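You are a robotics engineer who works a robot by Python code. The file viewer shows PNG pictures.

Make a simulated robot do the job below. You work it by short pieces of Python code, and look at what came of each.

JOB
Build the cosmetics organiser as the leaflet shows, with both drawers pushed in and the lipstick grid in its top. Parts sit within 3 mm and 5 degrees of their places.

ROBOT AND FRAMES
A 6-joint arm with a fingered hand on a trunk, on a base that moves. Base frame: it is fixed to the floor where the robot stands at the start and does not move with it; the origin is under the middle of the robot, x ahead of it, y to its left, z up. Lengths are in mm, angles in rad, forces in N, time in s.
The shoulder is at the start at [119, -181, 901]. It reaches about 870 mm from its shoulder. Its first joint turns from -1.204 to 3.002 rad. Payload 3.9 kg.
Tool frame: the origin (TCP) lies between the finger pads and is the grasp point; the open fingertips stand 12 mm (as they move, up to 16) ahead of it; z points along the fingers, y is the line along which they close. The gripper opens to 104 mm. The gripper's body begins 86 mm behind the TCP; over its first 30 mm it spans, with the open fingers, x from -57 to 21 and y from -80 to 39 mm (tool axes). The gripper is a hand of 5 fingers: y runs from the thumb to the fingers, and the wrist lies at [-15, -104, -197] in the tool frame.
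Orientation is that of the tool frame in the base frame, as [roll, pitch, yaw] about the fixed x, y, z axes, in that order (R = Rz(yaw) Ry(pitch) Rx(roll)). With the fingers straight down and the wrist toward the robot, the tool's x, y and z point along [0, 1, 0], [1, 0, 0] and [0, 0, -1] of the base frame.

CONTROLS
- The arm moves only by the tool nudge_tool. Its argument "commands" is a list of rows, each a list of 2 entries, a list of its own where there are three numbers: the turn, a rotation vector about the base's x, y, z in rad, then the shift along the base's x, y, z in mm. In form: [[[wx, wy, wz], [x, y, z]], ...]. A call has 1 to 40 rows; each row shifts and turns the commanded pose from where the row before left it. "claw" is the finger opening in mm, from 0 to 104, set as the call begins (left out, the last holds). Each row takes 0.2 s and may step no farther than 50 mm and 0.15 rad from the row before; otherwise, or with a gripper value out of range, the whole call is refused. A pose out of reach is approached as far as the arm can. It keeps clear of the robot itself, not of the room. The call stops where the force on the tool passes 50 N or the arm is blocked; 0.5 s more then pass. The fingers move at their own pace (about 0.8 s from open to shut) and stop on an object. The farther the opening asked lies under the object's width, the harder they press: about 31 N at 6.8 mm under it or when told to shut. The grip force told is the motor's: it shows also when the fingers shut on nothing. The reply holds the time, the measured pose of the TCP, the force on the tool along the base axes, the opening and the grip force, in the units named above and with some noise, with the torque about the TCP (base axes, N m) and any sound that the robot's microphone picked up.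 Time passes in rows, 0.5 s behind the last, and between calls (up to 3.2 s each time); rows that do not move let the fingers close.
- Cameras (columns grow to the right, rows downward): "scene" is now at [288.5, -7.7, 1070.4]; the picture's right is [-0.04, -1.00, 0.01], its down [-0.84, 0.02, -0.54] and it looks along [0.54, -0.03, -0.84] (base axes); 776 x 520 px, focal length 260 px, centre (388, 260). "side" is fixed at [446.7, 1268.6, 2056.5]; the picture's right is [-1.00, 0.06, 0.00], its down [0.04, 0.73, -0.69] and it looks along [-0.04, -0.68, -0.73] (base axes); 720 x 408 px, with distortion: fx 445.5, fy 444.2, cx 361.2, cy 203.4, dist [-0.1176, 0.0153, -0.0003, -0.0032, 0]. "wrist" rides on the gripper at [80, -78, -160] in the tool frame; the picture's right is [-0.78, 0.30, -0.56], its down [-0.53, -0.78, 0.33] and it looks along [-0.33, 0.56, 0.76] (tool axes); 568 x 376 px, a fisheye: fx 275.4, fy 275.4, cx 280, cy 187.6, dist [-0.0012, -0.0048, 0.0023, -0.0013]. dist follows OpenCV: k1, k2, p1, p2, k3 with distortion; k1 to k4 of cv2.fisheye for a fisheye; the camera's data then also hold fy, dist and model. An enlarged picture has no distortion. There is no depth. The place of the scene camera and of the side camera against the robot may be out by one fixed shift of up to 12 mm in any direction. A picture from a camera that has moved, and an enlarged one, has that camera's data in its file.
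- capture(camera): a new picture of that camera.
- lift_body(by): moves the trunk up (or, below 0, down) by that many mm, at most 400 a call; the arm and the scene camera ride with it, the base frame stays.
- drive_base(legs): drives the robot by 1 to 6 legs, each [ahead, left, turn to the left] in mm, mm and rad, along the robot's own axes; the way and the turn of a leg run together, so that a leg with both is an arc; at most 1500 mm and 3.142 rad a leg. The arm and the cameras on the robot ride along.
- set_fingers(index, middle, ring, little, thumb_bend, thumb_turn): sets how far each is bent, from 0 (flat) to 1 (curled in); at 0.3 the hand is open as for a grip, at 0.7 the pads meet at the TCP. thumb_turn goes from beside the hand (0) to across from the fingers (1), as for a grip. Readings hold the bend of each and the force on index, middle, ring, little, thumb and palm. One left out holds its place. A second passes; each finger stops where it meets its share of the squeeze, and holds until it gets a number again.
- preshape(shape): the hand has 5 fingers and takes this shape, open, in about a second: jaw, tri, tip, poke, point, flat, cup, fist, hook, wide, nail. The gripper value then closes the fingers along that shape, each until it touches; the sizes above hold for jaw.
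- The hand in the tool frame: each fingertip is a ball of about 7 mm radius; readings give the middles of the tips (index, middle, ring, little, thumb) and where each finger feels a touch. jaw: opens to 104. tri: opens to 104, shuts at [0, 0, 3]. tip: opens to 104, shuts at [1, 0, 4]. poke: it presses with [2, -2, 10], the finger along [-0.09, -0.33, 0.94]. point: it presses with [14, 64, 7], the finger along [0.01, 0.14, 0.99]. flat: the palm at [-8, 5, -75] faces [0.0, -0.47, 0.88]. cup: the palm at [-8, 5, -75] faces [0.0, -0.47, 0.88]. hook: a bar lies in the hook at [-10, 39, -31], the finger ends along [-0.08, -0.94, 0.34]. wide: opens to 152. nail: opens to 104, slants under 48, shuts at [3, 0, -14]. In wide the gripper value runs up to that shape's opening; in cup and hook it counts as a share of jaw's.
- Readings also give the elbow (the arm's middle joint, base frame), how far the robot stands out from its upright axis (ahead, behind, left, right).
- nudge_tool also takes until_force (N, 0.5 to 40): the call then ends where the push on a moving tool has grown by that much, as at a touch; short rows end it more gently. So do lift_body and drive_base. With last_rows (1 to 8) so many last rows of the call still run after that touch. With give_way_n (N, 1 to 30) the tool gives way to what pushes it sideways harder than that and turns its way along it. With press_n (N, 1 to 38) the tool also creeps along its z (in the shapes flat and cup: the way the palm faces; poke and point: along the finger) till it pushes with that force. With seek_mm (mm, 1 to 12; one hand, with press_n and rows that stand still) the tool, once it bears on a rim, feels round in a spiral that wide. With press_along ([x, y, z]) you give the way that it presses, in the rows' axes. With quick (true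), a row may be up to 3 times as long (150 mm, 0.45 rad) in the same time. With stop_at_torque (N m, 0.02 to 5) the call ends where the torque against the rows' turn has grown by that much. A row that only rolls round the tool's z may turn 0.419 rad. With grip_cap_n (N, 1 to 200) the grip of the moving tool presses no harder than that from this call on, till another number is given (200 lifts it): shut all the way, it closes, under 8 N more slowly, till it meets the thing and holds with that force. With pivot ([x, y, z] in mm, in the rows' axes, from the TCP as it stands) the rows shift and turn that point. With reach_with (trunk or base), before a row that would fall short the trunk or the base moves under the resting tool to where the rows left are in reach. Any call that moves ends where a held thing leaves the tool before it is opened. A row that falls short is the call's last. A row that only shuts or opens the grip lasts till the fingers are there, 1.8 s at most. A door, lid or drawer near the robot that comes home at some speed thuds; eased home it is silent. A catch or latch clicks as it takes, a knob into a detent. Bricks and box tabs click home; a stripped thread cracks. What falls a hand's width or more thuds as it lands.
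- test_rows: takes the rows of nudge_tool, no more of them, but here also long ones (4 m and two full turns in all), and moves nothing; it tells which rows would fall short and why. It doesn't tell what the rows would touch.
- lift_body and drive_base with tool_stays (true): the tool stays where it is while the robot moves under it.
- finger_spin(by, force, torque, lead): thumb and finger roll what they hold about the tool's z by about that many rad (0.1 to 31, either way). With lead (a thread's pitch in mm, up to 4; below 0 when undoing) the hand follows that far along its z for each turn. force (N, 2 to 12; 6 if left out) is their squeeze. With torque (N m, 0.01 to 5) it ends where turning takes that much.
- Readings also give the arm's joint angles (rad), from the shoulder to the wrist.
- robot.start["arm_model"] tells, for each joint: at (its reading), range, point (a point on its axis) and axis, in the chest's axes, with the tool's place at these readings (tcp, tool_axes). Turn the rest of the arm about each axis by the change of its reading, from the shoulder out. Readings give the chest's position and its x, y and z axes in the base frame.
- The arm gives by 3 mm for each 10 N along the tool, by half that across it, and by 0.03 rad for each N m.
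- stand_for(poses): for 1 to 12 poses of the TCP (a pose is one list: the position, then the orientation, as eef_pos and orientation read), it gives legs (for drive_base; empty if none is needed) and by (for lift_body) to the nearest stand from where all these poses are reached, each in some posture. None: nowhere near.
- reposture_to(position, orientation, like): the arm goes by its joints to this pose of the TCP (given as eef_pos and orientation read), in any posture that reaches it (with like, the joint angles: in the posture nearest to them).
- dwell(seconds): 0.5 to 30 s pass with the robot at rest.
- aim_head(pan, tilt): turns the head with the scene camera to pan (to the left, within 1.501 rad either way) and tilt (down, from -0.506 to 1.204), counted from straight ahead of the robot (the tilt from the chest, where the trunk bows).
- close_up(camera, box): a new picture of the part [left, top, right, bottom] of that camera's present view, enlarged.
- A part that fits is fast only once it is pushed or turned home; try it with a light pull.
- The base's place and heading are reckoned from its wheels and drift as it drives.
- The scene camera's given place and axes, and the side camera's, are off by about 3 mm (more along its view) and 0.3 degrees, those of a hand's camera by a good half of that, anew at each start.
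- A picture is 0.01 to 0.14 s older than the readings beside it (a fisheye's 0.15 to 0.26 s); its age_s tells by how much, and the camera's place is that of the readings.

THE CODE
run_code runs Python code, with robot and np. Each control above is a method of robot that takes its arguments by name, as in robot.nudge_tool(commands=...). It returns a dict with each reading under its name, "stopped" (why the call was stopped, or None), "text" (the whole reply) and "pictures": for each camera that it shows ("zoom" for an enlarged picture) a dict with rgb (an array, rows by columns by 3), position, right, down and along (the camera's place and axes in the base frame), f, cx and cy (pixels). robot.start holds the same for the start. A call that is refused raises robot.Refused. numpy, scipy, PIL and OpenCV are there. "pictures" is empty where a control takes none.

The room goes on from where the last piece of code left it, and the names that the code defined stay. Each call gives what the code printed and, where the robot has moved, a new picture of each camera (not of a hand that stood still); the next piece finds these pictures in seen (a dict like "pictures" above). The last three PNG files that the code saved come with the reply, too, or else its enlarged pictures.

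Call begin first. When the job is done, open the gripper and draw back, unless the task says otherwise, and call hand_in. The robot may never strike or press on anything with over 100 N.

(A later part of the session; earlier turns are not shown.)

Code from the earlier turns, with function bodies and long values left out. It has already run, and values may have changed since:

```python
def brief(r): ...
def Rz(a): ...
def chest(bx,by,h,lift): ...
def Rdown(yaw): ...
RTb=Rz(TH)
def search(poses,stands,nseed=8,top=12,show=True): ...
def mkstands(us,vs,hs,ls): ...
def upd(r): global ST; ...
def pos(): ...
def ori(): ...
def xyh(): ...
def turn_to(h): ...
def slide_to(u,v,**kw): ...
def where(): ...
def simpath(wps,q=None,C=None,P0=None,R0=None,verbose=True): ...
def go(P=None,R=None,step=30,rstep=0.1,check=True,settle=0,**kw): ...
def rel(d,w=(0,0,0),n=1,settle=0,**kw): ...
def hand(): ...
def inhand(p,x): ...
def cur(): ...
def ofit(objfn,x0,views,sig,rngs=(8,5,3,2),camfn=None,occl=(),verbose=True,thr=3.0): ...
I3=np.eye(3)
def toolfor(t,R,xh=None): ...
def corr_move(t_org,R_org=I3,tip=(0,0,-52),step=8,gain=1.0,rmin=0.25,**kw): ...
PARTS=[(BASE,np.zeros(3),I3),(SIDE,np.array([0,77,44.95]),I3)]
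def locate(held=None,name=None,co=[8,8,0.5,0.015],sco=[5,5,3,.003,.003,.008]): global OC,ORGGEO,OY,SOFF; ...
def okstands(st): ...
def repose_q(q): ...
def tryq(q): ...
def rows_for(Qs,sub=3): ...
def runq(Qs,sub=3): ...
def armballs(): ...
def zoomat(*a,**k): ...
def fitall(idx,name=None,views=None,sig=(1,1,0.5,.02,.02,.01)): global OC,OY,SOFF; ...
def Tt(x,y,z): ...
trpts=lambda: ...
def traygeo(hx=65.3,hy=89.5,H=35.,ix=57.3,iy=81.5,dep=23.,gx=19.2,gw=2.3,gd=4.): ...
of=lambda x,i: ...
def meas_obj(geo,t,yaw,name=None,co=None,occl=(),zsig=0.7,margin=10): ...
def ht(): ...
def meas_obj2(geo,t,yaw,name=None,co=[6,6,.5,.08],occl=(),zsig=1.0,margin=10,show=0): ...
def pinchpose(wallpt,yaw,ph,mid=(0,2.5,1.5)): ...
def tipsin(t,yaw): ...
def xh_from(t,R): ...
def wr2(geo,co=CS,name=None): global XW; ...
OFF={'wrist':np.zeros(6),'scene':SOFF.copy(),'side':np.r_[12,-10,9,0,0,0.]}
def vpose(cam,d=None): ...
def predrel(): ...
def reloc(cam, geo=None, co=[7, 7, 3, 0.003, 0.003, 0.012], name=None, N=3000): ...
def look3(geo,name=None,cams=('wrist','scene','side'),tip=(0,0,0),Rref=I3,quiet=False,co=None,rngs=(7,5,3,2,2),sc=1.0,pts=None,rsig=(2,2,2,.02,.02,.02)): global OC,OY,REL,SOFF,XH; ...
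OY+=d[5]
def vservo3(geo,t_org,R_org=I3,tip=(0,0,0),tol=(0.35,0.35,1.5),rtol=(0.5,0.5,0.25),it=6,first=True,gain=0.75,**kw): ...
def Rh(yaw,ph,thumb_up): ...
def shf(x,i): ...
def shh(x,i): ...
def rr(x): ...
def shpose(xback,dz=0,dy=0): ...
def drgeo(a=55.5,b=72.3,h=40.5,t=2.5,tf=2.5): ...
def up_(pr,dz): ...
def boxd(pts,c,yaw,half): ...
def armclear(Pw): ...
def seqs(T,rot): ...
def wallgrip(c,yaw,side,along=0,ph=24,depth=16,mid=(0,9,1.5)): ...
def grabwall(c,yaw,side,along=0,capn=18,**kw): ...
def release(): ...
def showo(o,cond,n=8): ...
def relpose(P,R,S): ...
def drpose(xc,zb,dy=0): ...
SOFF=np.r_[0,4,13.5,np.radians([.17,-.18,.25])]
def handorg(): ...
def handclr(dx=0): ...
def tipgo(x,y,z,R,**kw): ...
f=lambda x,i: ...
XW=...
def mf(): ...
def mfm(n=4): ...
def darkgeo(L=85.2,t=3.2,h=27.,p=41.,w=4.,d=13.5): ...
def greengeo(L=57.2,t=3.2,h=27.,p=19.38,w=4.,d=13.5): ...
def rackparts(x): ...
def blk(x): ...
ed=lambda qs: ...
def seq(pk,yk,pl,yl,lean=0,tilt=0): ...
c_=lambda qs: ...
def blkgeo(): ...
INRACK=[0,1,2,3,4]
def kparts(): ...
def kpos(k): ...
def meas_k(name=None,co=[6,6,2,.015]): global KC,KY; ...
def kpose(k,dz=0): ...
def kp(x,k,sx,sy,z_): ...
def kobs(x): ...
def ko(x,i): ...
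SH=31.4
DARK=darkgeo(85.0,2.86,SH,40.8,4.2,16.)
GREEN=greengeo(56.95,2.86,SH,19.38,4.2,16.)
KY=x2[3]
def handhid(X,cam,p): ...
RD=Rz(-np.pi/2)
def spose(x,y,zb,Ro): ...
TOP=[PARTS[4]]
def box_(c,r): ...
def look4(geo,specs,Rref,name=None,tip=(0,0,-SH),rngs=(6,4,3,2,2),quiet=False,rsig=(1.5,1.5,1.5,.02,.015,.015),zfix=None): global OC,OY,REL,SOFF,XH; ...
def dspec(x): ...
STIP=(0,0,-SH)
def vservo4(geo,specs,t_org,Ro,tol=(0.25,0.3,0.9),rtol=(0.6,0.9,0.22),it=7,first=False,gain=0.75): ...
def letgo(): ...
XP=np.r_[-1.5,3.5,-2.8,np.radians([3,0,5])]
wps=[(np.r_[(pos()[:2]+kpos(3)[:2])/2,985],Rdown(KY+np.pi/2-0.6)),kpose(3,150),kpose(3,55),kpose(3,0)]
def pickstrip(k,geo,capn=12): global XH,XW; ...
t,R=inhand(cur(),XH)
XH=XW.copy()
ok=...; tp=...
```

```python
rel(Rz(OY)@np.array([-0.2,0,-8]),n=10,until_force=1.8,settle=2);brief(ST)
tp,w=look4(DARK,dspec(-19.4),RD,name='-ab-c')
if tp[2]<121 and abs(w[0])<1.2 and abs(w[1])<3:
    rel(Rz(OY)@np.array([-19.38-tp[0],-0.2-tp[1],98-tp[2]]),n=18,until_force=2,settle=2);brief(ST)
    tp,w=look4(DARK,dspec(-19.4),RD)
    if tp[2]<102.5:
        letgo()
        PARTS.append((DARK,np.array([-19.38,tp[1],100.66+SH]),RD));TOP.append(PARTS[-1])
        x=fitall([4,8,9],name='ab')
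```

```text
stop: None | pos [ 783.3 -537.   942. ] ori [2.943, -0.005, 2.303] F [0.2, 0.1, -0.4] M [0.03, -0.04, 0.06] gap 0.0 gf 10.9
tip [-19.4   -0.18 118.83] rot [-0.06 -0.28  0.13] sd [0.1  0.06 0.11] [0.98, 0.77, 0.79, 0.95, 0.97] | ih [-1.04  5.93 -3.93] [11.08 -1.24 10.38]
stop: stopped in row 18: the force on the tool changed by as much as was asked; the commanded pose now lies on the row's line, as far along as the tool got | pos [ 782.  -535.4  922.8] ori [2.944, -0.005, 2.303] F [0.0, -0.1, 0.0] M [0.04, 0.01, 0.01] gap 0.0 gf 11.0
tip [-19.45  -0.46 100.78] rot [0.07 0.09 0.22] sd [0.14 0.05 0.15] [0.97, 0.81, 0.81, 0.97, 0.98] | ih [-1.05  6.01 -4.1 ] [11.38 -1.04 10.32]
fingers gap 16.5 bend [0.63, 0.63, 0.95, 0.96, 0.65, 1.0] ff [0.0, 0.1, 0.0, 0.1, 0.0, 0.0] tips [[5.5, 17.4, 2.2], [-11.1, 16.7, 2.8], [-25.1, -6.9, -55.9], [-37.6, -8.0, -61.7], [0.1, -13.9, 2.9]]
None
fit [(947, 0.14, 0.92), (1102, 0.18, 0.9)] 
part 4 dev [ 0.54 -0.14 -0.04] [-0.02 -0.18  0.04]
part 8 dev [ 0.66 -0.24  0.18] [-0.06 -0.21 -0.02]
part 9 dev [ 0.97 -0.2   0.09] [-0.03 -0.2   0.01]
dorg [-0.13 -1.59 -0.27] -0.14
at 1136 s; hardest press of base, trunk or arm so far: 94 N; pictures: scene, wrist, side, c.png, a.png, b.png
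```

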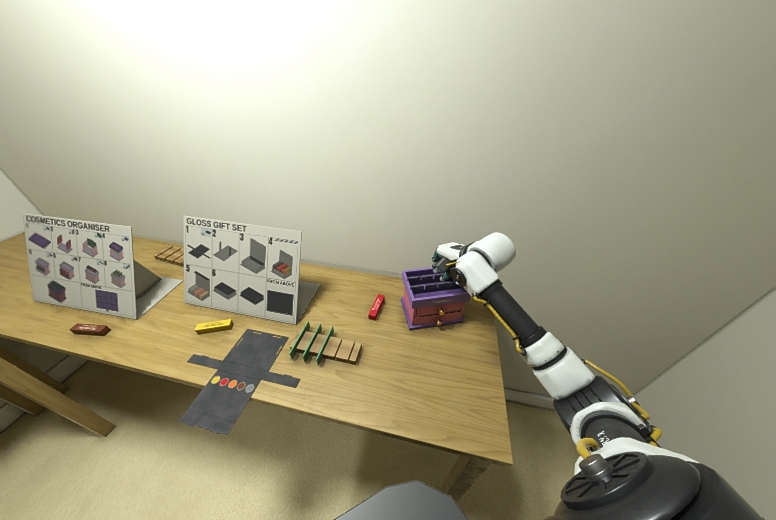

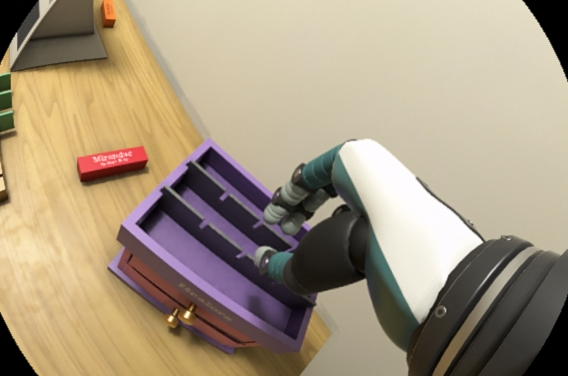

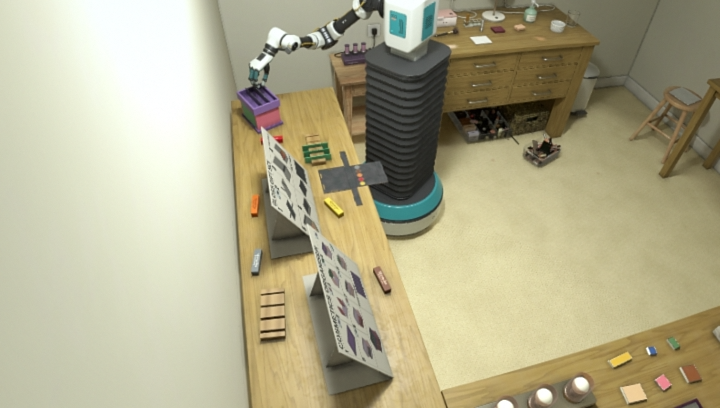

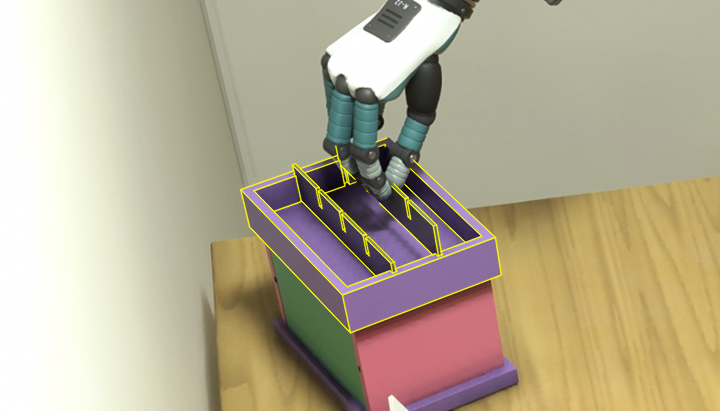

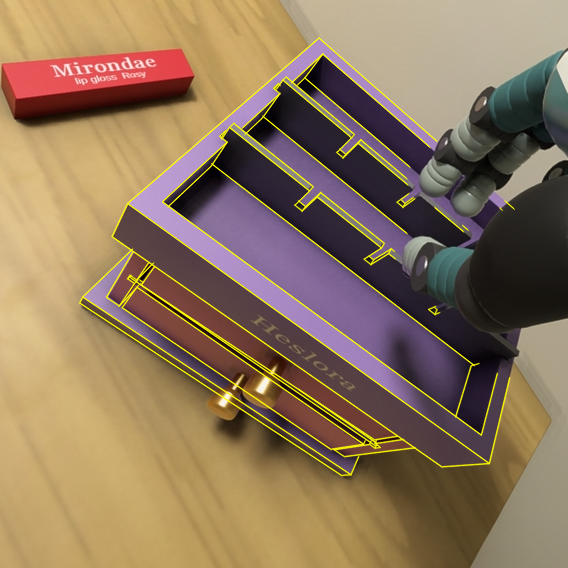

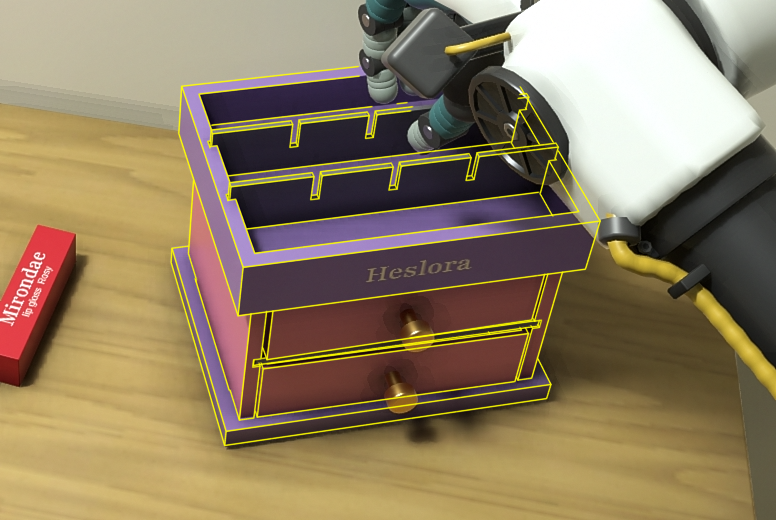

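```python
import inspect
print(where())
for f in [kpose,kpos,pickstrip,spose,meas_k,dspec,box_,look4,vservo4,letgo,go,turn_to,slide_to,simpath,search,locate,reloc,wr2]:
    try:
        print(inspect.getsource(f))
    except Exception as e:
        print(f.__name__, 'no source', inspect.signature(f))
```

```text
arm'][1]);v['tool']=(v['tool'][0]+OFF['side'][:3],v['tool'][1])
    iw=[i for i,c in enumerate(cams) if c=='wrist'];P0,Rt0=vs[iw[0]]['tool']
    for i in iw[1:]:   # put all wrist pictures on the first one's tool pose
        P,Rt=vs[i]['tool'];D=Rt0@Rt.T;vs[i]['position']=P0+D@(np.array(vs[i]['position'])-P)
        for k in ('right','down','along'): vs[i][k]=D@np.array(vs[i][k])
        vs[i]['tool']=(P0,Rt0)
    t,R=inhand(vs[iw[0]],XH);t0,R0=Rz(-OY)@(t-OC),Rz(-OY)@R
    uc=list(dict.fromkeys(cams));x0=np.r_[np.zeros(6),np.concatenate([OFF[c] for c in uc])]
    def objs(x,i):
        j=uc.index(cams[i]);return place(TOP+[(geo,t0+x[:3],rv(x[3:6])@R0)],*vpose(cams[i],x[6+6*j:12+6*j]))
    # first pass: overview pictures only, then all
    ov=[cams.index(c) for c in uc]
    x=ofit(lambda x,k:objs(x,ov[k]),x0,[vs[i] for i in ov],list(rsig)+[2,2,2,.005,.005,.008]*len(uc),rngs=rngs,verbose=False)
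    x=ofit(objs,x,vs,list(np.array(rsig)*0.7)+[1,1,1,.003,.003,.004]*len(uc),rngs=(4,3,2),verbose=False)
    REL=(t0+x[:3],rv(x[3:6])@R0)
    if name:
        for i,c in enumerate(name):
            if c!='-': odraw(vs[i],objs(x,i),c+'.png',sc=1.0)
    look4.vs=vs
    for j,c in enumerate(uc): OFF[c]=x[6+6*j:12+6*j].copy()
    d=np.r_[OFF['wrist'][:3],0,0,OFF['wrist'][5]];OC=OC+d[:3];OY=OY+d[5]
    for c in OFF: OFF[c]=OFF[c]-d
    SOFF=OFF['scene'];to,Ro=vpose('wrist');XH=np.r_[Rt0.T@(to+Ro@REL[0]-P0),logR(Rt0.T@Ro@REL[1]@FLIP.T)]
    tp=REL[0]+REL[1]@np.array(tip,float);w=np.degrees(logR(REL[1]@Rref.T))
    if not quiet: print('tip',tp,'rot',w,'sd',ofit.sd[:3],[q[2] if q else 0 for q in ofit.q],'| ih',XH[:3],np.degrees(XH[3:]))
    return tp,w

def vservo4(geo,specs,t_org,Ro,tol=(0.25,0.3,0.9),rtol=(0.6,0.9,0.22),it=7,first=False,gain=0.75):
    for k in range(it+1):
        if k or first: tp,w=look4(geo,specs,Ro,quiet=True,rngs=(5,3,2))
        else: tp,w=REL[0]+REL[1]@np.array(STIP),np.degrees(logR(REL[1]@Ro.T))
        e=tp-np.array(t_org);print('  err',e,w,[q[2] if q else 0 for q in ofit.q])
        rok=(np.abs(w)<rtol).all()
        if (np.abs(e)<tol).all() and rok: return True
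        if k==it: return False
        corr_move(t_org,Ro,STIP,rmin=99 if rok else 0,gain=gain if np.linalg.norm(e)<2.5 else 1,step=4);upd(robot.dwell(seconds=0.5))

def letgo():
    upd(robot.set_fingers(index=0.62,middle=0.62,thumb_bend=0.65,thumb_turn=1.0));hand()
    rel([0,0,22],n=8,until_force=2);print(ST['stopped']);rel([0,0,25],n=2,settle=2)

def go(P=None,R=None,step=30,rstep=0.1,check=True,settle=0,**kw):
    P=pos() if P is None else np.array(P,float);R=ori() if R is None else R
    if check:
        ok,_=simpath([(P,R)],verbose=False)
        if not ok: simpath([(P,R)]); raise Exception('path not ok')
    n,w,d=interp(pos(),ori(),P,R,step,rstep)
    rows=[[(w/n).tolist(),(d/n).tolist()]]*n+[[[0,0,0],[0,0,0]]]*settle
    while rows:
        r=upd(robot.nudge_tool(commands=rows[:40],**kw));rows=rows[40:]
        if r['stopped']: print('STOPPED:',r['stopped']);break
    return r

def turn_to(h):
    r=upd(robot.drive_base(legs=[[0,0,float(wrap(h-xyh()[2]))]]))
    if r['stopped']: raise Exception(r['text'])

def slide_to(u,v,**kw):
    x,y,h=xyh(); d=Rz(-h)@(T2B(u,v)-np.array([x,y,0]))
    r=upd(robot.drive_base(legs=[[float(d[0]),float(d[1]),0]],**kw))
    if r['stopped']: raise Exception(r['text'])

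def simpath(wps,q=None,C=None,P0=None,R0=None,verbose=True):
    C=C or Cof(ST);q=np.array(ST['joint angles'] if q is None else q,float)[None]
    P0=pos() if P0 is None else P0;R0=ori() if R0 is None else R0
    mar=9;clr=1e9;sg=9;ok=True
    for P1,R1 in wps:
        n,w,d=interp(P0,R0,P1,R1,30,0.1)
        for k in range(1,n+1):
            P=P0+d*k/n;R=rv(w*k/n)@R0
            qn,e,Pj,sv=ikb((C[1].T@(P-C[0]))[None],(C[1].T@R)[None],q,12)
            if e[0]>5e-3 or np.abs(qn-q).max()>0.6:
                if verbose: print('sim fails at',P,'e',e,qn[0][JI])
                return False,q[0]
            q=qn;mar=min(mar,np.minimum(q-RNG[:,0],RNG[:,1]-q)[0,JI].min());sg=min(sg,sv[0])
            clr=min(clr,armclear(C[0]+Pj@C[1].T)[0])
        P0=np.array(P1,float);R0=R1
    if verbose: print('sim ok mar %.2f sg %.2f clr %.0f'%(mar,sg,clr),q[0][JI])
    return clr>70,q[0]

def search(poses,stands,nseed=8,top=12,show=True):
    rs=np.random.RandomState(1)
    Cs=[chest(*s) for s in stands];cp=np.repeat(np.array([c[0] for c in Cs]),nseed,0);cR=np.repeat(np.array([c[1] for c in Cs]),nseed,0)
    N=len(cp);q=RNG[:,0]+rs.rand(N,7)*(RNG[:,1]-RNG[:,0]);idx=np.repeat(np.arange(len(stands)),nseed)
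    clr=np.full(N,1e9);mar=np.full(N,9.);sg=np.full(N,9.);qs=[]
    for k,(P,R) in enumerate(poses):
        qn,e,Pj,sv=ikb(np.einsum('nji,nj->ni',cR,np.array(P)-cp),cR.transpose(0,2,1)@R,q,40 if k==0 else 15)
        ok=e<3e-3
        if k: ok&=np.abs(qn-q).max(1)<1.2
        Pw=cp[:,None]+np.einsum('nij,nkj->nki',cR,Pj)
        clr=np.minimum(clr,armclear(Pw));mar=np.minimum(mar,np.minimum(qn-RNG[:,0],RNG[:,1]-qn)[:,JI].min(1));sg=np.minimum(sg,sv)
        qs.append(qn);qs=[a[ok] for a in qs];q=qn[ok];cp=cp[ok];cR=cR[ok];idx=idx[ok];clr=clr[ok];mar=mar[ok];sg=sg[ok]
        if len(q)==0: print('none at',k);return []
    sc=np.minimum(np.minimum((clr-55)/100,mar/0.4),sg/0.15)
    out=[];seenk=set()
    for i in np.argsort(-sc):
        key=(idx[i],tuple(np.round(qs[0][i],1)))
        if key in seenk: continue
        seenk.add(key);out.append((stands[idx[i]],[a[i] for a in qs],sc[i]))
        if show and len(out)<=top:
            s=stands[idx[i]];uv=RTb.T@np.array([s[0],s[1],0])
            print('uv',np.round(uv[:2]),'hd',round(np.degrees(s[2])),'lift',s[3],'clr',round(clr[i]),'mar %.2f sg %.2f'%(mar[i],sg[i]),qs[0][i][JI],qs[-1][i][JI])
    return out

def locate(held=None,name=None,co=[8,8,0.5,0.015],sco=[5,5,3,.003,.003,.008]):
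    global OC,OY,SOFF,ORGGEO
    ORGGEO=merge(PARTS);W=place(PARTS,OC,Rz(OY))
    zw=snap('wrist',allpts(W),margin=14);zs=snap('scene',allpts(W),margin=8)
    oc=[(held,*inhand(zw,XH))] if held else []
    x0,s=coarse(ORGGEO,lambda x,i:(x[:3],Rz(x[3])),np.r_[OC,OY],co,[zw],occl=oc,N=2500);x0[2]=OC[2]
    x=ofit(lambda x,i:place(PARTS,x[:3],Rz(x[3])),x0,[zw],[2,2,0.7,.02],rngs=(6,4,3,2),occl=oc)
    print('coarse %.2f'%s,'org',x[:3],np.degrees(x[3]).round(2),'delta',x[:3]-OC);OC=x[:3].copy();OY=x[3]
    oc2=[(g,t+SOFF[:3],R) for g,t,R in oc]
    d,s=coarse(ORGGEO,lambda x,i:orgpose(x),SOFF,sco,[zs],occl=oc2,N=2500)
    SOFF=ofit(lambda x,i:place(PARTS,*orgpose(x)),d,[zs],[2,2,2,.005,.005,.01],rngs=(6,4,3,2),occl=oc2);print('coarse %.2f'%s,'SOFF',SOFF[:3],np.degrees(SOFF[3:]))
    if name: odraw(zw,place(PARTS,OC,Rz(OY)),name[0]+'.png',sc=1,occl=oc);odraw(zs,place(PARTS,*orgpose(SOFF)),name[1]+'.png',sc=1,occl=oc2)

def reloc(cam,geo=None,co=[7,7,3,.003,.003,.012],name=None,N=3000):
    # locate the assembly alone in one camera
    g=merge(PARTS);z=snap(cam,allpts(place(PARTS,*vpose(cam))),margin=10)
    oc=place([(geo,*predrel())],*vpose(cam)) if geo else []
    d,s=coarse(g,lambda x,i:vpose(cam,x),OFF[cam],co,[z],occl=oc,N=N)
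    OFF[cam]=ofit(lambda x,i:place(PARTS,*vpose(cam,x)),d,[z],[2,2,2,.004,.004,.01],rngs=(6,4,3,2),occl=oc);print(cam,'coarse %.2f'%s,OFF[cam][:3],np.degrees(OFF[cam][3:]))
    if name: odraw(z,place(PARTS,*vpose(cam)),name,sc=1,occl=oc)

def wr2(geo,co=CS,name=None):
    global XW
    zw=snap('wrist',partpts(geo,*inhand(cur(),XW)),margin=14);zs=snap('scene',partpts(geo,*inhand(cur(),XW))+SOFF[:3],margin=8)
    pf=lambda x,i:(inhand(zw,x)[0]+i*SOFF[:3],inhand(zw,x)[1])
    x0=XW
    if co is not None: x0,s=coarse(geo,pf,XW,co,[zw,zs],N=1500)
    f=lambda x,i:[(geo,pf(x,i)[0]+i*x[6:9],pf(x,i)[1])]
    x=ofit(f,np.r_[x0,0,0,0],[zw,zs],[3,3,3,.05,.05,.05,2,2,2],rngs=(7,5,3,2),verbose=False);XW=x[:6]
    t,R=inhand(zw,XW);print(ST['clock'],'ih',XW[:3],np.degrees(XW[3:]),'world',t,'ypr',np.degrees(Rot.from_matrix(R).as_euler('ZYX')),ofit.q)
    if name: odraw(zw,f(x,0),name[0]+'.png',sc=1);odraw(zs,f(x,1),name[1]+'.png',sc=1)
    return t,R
at 1136 s; hardest press of base, trunk or arm so far: 94 N; pictures: none, as the robot has not moved
```

```python
print(where())
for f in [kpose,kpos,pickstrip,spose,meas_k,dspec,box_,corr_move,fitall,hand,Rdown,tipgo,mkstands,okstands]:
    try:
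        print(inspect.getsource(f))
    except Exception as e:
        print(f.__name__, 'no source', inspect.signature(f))
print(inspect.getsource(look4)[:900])
print(GREEN if len(str(GREEN))<1500 else str(GREEN)[:1500], STIP, RD, XH)
```

```text
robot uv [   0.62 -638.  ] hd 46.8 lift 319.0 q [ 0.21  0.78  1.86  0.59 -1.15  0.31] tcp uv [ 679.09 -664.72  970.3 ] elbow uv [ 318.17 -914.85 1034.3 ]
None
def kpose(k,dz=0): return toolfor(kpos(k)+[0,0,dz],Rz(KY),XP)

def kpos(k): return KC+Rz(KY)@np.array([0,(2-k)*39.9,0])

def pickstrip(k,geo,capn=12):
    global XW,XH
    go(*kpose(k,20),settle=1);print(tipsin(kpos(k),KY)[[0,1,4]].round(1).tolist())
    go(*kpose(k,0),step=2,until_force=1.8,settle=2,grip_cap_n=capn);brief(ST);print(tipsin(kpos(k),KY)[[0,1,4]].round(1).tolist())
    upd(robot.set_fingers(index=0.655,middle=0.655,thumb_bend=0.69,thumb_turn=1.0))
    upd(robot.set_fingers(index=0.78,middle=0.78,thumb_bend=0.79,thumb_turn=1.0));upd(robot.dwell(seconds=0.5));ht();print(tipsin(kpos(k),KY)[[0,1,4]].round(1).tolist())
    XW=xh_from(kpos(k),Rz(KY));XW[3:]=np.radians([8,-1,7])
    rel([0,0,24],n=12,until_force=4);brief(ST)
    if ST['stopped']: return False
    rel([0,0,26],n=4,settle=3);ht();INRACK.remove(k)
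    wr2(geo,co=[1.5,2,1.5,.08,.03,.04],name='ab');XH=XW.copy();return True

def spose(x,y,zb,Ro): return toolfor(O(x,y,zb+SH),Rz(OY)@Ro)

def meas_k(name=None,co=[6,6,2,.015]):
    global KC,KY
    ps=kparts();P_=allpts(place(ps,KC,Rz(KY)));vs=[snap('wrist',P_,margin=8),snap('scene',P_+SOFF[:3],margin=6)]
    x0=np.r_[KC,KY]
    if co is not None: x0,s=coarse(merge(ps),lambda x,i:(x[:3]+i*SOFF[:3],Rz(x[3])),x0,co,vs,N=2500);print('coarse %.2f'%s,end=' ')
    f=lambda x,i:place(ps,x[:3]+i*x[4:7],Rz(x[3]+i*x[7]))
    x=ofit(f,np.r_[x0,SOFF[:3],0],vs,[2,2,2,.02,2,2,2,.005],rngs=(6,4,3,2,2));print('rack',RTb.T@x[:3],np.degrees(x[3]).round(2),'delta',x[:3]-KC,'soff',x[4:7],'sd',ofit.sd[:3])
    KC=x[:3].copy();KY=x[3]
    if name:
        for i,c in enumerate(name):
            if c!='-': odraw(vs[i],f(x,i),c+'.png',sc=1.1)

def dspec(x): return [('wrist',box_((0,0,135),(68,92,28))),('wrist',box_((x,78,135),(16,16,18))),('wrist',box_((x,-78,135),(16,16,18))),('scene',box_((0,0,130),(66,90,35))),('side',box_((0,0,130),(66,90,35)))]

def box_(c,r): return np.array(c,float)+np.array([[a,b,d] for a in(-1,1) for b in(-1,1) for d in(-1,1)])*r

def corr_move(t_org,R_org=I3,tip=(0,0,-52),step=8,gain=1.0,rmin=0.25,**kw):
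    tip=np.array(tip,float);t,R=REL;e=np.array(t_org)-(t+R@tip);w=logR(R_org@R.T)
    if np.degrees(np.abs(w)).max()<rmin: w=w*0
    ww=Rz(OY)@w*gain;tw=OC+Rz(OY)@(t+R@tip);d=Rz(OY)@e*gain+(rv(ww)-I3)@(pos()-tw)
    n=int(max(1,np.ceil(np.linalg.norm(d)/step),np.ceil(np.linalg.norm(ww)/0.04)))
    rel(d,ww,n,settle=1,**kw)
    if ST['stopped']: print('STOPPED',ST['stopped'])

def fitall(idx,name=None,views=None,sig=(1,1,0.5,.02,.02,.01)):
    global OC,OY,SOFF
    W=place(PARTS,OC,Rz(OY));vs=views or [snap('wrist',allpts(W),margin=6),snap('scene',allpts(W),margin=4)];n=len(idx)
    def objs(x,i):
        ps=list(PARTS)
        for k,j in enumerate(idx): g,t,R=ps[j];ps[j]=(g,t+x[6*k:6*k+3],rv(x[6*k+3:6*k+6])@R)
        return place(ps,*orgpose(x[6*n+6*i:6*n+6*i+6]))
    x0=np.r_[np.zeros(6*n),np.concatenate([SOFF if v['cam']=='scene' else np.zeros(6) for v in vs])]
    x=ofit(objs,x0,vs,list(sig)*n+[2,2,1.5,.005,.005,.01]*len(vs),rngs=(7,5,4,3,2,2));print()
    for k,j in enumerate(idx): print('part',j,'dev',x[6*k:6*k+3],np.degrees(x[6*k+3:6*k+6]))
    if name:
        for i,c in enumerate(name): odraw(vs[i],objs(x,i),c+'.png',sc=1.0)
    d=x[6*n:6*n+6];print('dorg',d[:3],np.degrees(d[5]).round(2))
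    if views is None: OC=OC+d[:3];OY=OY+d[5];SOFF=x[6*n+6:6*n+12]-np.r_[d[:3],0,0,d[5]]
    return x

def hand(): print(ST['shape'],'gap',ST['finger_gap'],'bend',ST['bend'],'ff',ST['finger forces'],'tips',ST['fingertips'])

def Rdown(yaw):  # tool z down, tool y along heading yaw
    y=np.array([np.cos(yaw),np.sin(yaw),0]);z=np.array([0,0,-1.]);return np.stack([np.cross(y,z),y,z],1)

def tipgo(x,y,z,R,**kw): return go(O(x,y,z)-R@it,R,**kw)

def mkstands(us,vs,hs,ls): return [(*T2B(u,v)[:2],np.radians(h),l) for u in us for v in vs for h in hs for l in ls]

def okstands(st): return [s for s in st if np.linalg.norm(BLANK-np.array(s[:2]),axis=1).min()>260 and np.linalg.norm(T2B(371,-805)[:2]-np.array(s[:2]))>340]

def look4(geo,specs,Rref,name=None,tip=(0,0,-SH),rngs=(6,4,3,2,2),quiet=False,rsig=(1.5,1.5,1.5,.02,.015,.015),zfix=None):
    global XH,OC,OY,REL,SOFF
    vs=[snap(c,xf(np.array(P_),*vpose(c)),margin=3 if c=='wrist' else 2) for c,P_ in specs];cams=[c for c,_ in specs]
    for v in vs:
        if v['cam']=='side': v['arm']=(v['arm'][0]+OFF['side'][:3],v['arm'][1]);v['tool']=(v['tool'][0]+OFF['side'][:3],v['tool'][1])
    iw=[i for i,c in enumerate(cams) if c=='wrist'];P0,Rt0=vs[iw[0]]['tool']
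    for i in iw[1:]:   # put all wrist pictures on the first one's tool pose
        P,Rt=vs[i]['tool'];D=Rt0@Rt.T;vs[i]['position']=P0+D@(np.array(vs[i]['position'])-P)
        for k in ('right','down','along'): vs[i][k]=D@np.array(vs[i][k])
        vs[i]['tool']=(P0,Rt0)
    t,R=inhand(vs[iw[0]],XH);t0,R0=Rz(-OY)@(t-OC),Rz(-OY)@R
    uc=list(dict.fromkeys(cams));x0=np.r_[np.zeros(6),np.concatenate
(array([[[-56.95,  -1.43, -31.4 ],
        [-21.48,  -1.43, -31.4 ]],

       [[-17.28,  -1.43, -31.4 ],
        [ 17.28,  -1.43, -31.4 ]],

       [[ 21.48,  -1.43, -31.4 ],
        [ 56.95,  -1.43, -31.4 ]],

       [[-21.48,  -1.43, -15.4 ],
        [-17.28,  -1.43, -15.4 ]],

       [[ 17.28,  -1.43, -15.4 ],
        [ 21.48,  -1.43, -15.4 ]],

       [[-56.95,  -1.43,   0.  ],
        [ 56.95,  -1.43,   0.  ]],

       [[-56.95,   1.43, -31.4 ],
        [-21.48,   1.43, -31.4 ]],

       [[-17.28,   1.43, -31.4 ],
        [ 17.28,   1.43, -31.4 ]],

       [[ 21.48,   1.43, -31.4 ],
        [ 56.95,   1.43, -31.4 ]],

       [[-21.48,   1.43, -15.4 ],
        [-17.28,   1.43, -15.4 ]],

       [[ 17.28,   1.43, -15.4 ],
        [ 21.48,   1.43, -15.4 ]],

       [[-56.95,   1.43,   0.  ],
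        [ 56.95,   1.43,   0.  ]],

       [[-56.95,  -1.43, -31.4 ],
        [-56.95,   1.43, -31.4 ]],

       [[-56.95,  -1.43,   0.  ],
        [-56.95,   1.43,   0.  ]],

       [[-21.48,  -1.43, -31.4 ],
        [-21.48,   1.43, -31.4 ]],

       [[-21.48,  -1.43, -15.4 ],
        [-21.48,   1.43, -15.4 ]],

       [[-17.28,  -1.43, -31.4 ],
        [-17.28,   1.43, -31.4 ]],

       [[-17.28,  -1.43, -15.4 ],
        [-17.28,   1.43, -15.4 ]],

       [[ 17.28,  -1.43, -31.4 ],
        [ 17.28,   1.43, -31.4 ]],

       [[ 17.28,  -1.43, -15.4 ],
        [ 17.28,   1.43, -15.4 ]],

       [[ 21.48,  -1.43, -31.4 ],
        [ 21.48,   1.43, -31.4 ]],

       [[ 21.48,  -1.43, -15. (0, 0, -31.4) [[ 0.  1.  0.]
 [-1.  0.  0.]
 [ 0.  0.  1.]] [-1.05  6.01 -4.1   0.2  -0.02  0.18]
at 1136 s; hardest press of base, trunk or arm so far: 94 N; pictures: none, as the robot has not moved
```

```python
print(pos(),ori().round(2),INRACK,XP)
for k in (2,1,0): print(k,RTb.T@kpose(k,55)[0],kpose(k,55)[1].round(2).tolist())
r=robot.capture(camera='scene');
from PIL import Image
Image.fromarray(r['pictures']['scene']['rgb']).save('a.png')
r=robot.capture(camera='side');Image.fromarray(r['pictures']['side']['rgb']).save('b.png')
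x,y,h=xyh()
for hd in (55,60,65):
    C=chest(x,y,np.radians(hd),319);dh=np.radians(hd)-h
    Pn=np.array([x,y,0])+Rz(dh)@(pos()+[0,0,20]-np.array([x,y,0]));Rn=Rz(dh)@ori()
    print(hd,RTb.T@Pn)
    P,R=kpose(2,55)
    simpath([(P+[0,0,100],R),(P,R),kpose(2,0)],C=C,P0=Pn,R0=Rn)
```

```text
[ 784.2 -536.7  970.3] [[-0.67  0.73  0.14]
 [ 0.74  0.65  0.14]
 [ 0.    0.2  -0.98]] [0, 1, 2] [-1.5   3.5  -2.8   0.05  0.    0.09]
2 [ 491.44 -364.39  868.36] [[-0.97, -0.24, -0.01], [-0.24, 0.97, 0.05], [-0.0, 0.05, -1.0]]
1 [ 492.33 -324.5   868.36] [[-0.97, -0.24, -0.01], [-0.24, 0.97, 0.05], [-0.0, 0.05, -1.0]]
0 [ 493.23 -284.61  868.36] [[-0.97, -0.24, -0.01], [-0.24, 0.97, 0.05], [-0.0, 0.05, -1.0]]
55 [ 675.98 -567.8   990.3 ]
sim ok mar 0.22 sg 0.29 clr 172 [ 0.42  0.03  1.49  0.54 -1.4  -0.81]
60 [ 667.29 -509.21  990.3 ]
sim ok mar 0.26 sg 0.28 clr 172 [ 0.35  0.14  1.57  0.61 -1.38 -0.73]
65 [ 653.53 -451.6   990.3 ]
sim ok mar 0.33 sg 0.28 clr 170 [ 0.27  0.26  1.65  0.69 -1.33 -0.64]
at 1136 s; hardest press of base, trunk or arm so far: 94 N; pictures: a.png, b.png
```

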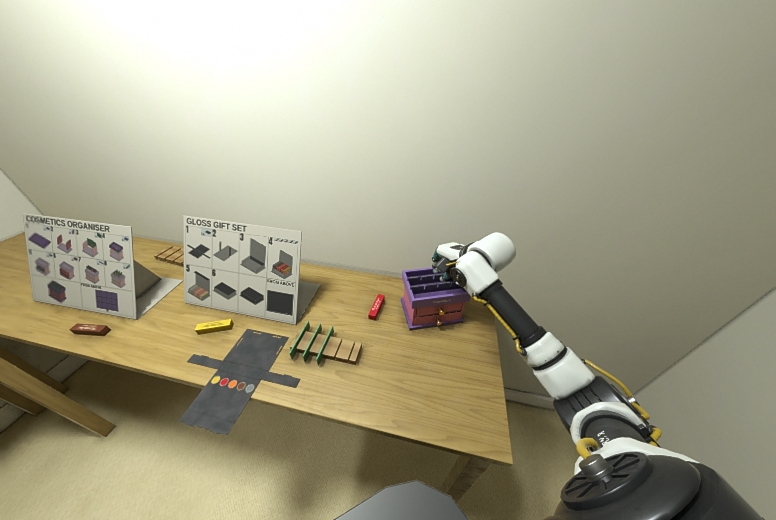

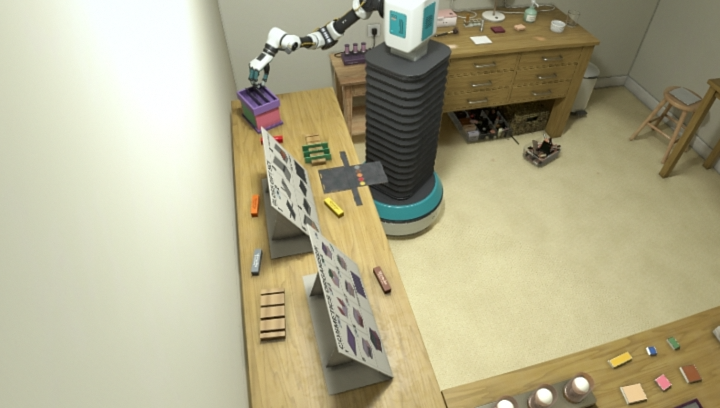

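```python
rel([0,0,25],n=2,settle=1);turn_to(np.radians(61));where()
r=robot.close_up(camera='scene',box=[0,190,260,370])
r=robot.capture(camera='scene');Image.fromarray(r['pictures']['scene']['rgb']).save('a.png')
```

```text
robot uv [  -1.9  -633.29] hd 61.7 lift 319.0 q [ 0.24  0.81  1.89  0.62 -1.2   0.34] tcp uv [ 663.53 -493.82  996.6 ] elbow uv [ 387.62 -821.59 1048.  ]
at 1138 s; hardest press of base, trunk or arm so far: 94 N; pictures: scene, wrist, side, a.png
```

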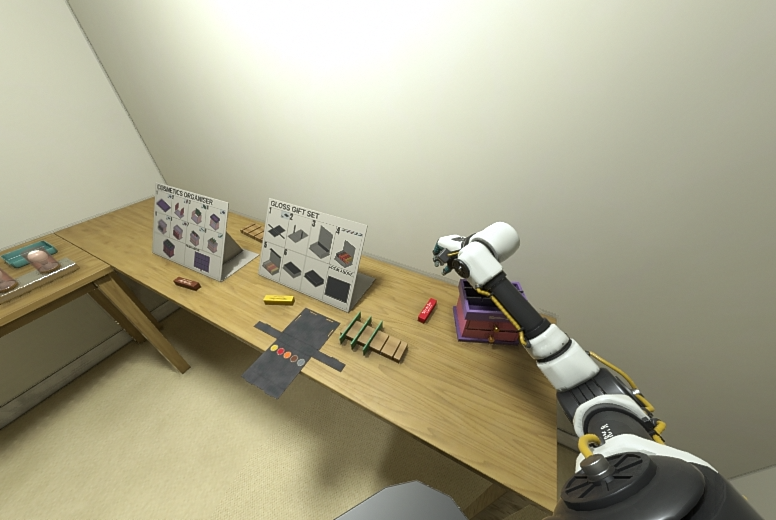

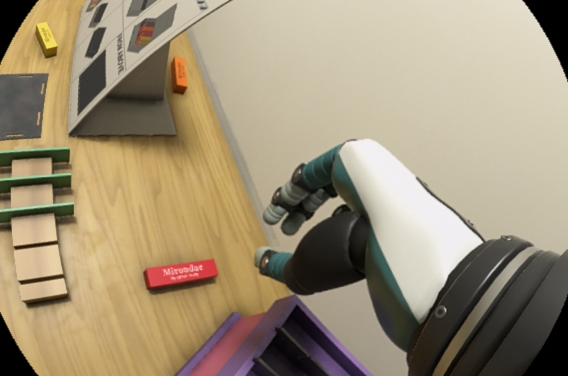

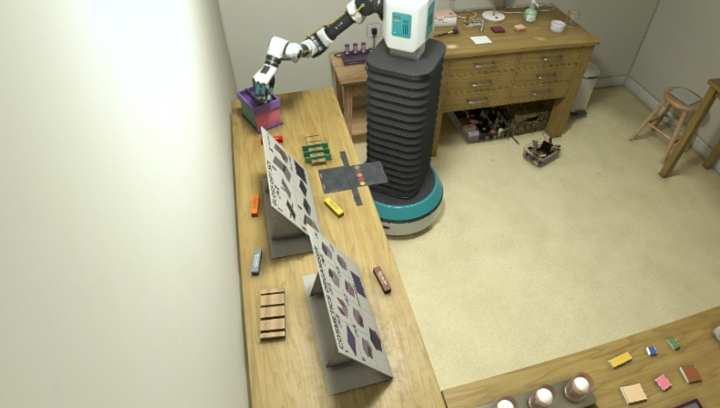

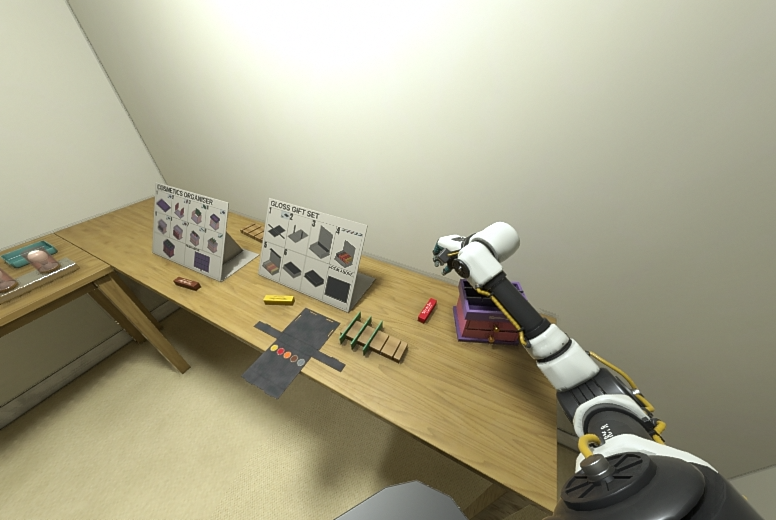

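```python
P,R=kpose(2,55)
go(P+[0,0,90],R,step=25);go(P,R,step=20,settle=1)
upd(robot.aim_head(pan=-0.55,tilt=0.75));upd(robot.set_fingers(index=.605,middle=.605,thumb_bend=.64,thumb_turn=1.0));where();hand()
meas_k(name='ab',co=[7,7,1.5,.02])
```

```text
robot uv [  -1.9  -633.29] hd 61.6 lift 319.0 q [ 0.35  0.21  1.74  0.65 -1.5  -0.61] tcp uv [ 491.56 -364.6   867.3 ] elbow uv [ 286.52 -675.11  963.7 ]
fingers gap 21.9 bend [0.6, 0.6, 0.95, 0.96, 0.64, 1.0] ff [0.0, 0.0, 0.0, 0.0, 0.0, 0.0] tips [[6.7, 20.1, 4.2], [-10.9, 19.6, 4.1], [-25.1, -6.9, -55.9], [-37.6, -8.0, -61.7], [-0.9, -16.8, 3.0]]
coarse 0.68 fit [(498, 0.18, 0.93), (616, 0.18, 0.98)] rack [ 492.95 -360.03  816.82] 8.67 delta [0.08 0.94 0.48] soff [-1.82  0.71 11.09] sd [0.08 0.08 0.15]
at 1145 s; hardest press of base, trunk or arm so far: 94 N; pictures: scene, wrist, side, a.png, b.png
```

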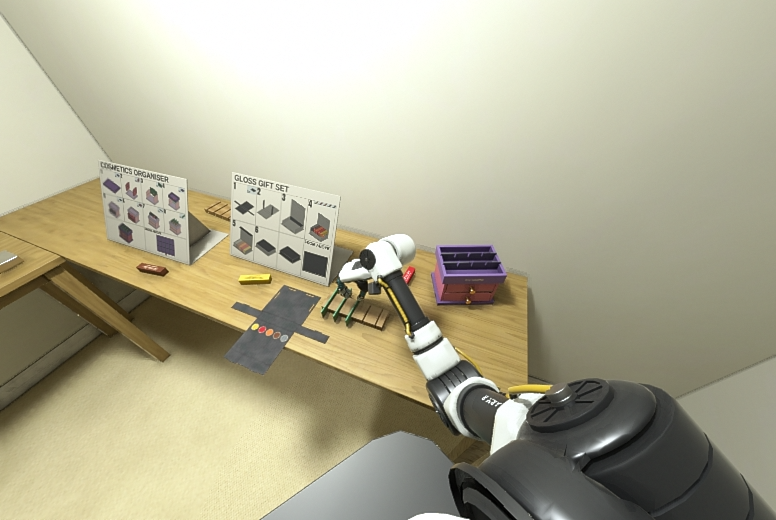

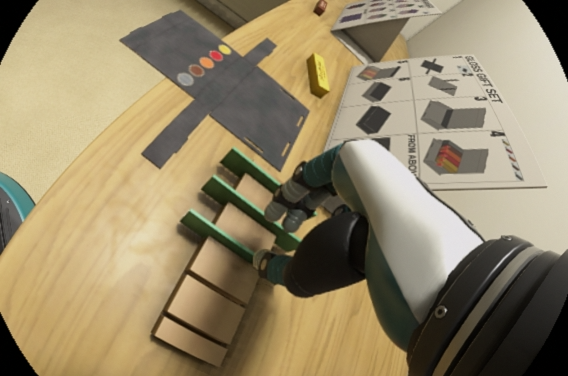

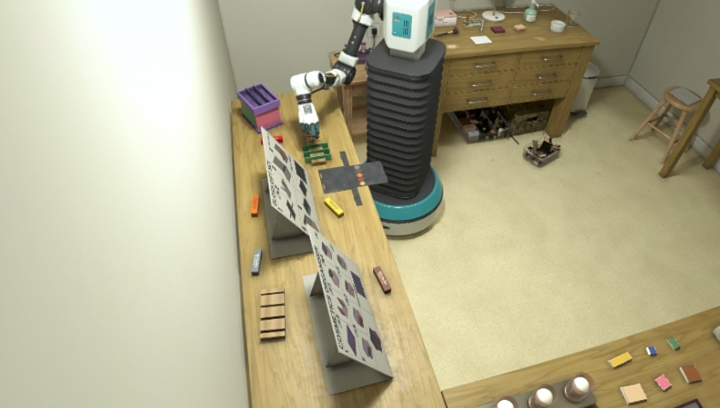

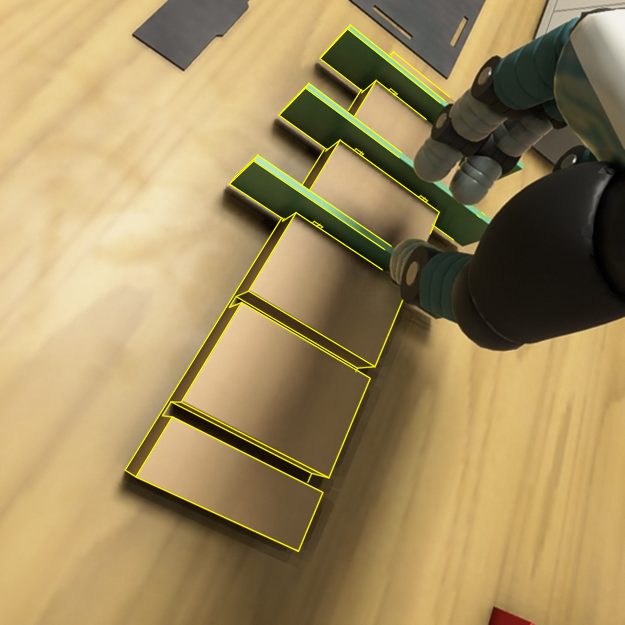

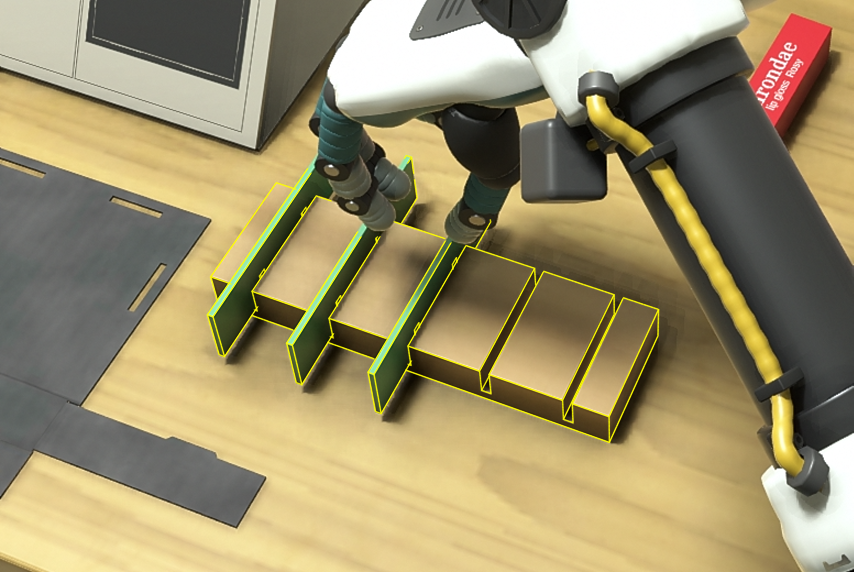

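```python
print(pickstrip(2,GREEN));hand()
```

```text
[[-8.3, 17.2, 12.6], [9.3, 18.3, 12.7], [2.6, -18.9, 11.9]]
STOPPED: stopped in row 11: the force on the tool changed by as much as was asked; the commanded pose now lies on the row's line, as far along as the tool got
stop: stopped in row 11: the force on the tool changed by as much as was asked; the commanded pose now lies on the row's line, as far along as the tool got | pos [ 546.3 -272.7  815.8] ori [3.088, 0.005, -2.901] F [-0.6, 0.2, 0.1] M [-0.04, -0.01, 0.01] gap 21.4 gf 0.0
[[-10.7, 16.2, -4.2], [6.9, 17.2, -4.0], [-0.6, -19.2, -3.5]]
fingers gap 0.0 bend [0.67, 0.69, 0.95, 0.96, 0.73, 1.0] ff [5.4, 5.1, 0.0, 0.0, 10.8, 0.0] tips [[6.6, 11.3, 3.8], [-10.4, 9.9, 2.3], [-25.1, -6.9, -55.9], [-37.6, -8.0, -61.7], [2.5, -2.2, 0.5]]
   F [0.02, -0.78, 0.12] M [-0.01, 0.03, 0.04] [[8.1, 6.4, 3.1], [-9.7, 5.6, 3.0], None, None, [0.6, 3.2, 1.7]]
[[-9.7, 7.3, -4.0], [7.3, 7.3, -2.5], [-4.4, -5.9, -1.5]]
stop: None | pos [ 546.  -272.2  840.9] ori [3.09, 0.008, -2.902] F [0.6, 0.6, -0.3] M [-0.02, 0.03, 0.03] gap 0.0 gf 10.7
fingers gap 0.0 bend [0.66, 0.69, 0.95, 0.96, 0.73, 1.0] ff [6.2, 4.6, 0.1, 0.1, 10.8, 0.0] tips [[7.6, 12.9, 3.8], [-10.4, 9.9, 2.3], [-25.1, -6.9, -55.9], [-37.6, -8.0, -61.7], [2.5, -2.2, 0.5]]
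   F [0.07, -0.38, 0.12] M [-0.02, 0.0, 0.0] [[7.8, 7.1, 3.2], [-10.4, 5.4, 1.3], None, None, [1.2, 3.1, 2.5]]
1155.0 ih [-0.13  3.72 -5.74] [10.3  -1.58  7.67] world [ 543.8  -268.78  871.78] ypr [ 6.05 -2.29 -7.06] [(143, 0.13, 0.86), (87, 0.17, 0.94)]
True
fingers gap 0.0 bend [0.66, 0.69, 0.95, 0.96, 0.73, 1.0] ff [6.2, 4.6, 0.1, 0.1, 10.8, 0.0] tips [[7.6, 12.9, 3.8], [-10.4, 9.9, 2.3], [-25.1, -6.9, -55.9], [-37.6, -8.0, -61.7], [2.5, -2.2, 0.5]]
at 1155 s; hardest press of base, trunk or arm so far: 94 N; pictures: scene, wrist, side, a.png, b.png
```

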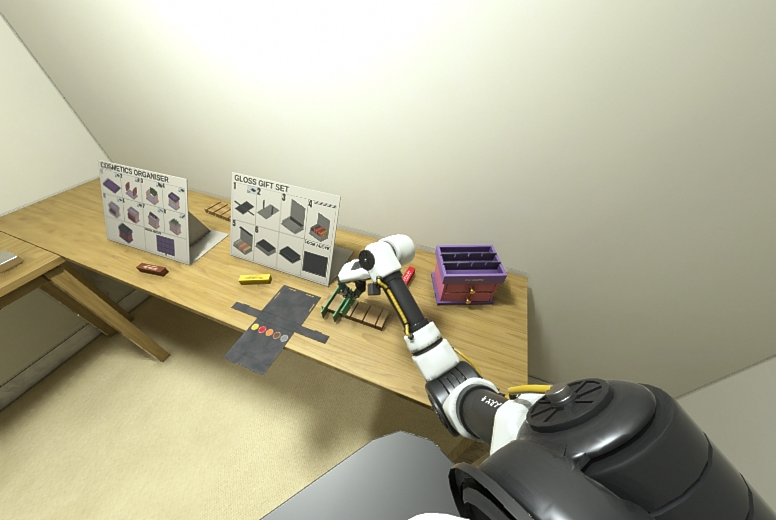

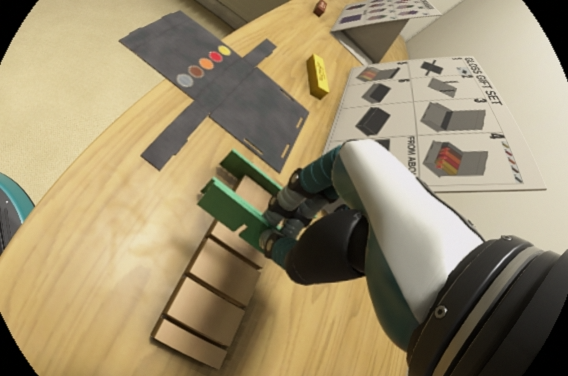

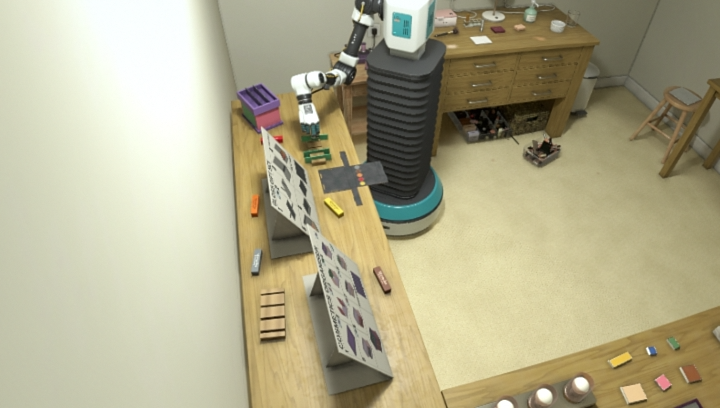

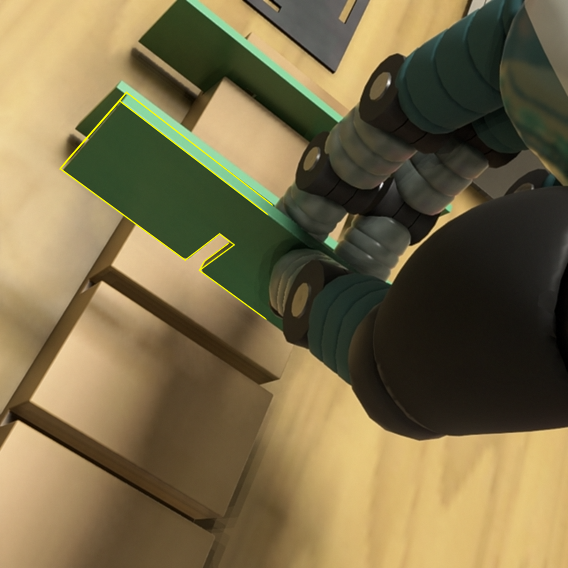

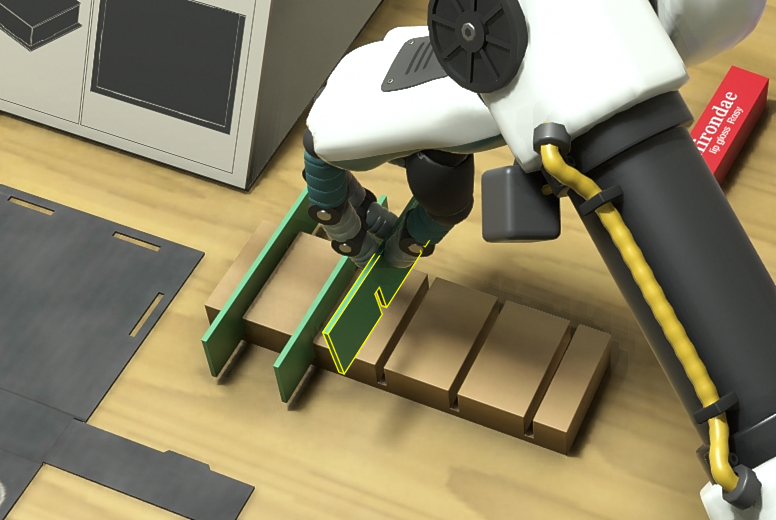

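```python
go(pos()+[0,0,120],step=15,settle=1);where()
for y in (40.8,0,-40.8):
    P,R=spose(0,y,160,I3);P2,_=spose(0,y,112,I3)
    print(y,RTb.T@P);simpath([(P,R),(P2,R)])
x,y,h=xyh()
for hd in (50,55,65,70):
    C=chest(x,y,np.radians(hd),319);dh=np.radians(hd)-h
    Pn=np.array([x,y,0])+Rz(dh)@(pos()-np.array([x,y,0]));Rn=Rz(dh)@ori()
    for yy in (40.8,-40.8):
        P,R=spose(0,yy,160,I3);P2,_=spose(0,yy,112,I3);print(hd,yy,end=' ')
        simpath([(P,R),(P2,R)],C=C,P0=Pn,R0=Rn)
```

```text
robot uv [  -1.9  -633.29] hd 61.6 lift 319.0 q [ 0.51  0.25  1.92  0.71 -1.77 -0.42] tcp uv [ 491.5  -363.77  986.8 ] elbow uv [ 326.44 -649.15  994.  ]
40.8 [ 685.06 -620.88  980.95]
sim ok mar 0.13 sg 0.10 clr 118 [ 0.77  0.89  0.78  1.46 -1.84 -1.58]
0 [ 699.8  -658.93  980.95]
sim fails at [ 803.59 -527.4   932.95] e [0.04] [ 1.13  0.86  0.27  1.11 -1.89 -1.9 ]
-40.8 [ 714.54 -696.97  980.95]
sim fails at [ 824.71 -562.31  980.95] e [0.22] [ 1.51  0.88  0.03  0.74 -1.94 -2.11]
50 40.8 sim fails at [ 782.47 -492.49  980.95] e [0.11] [ 1.    0.62  0.84  1.22 -2.01 -1.51]
50 -40.8 sim fails at [ 803.12 -542.91  981.53] e [0.05] [ 1.27  0.67  0.35  0.99 -1.93 -1.77]
55 40.8 sim fails at [ 782.47 -492.49  932.95] e [0.02] [ 1.21  0.67  0.26  1.02 -1.83 -1.85]
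55 -40.8 sim fails at [ 824.71 -562.31  980.95] e [0.12] [ 1.12  0.8   0.53  1.13 -2.01 -1.8 ]
65 40.8 sim ok mar 0.20 sg 0.12 clr 117 [ 0.62  1.01  0.86  1.62 -1.78 -1.55]
65 -40.8 sim fails at [ 824.71 -562.31  980.95] e [0.06] [ 1.05  1.03  0.42  1.25 -2.01 -1.83]
70 40.8 sim ok mar 0.30 sg 0.09 clr 117 [ 0.36  1.18  0.93  1.9  -1.65 -1.56]
70 -40.8 sim fails at [ 687.36 -418.26  983.36] e [0.05] [-0.34  1.77  1.58  2.57 -0.83 -1.33]
at 1157 s; hardest press of base, trunk or arm so far: 94 N; pictures: scene, wrist, side
```

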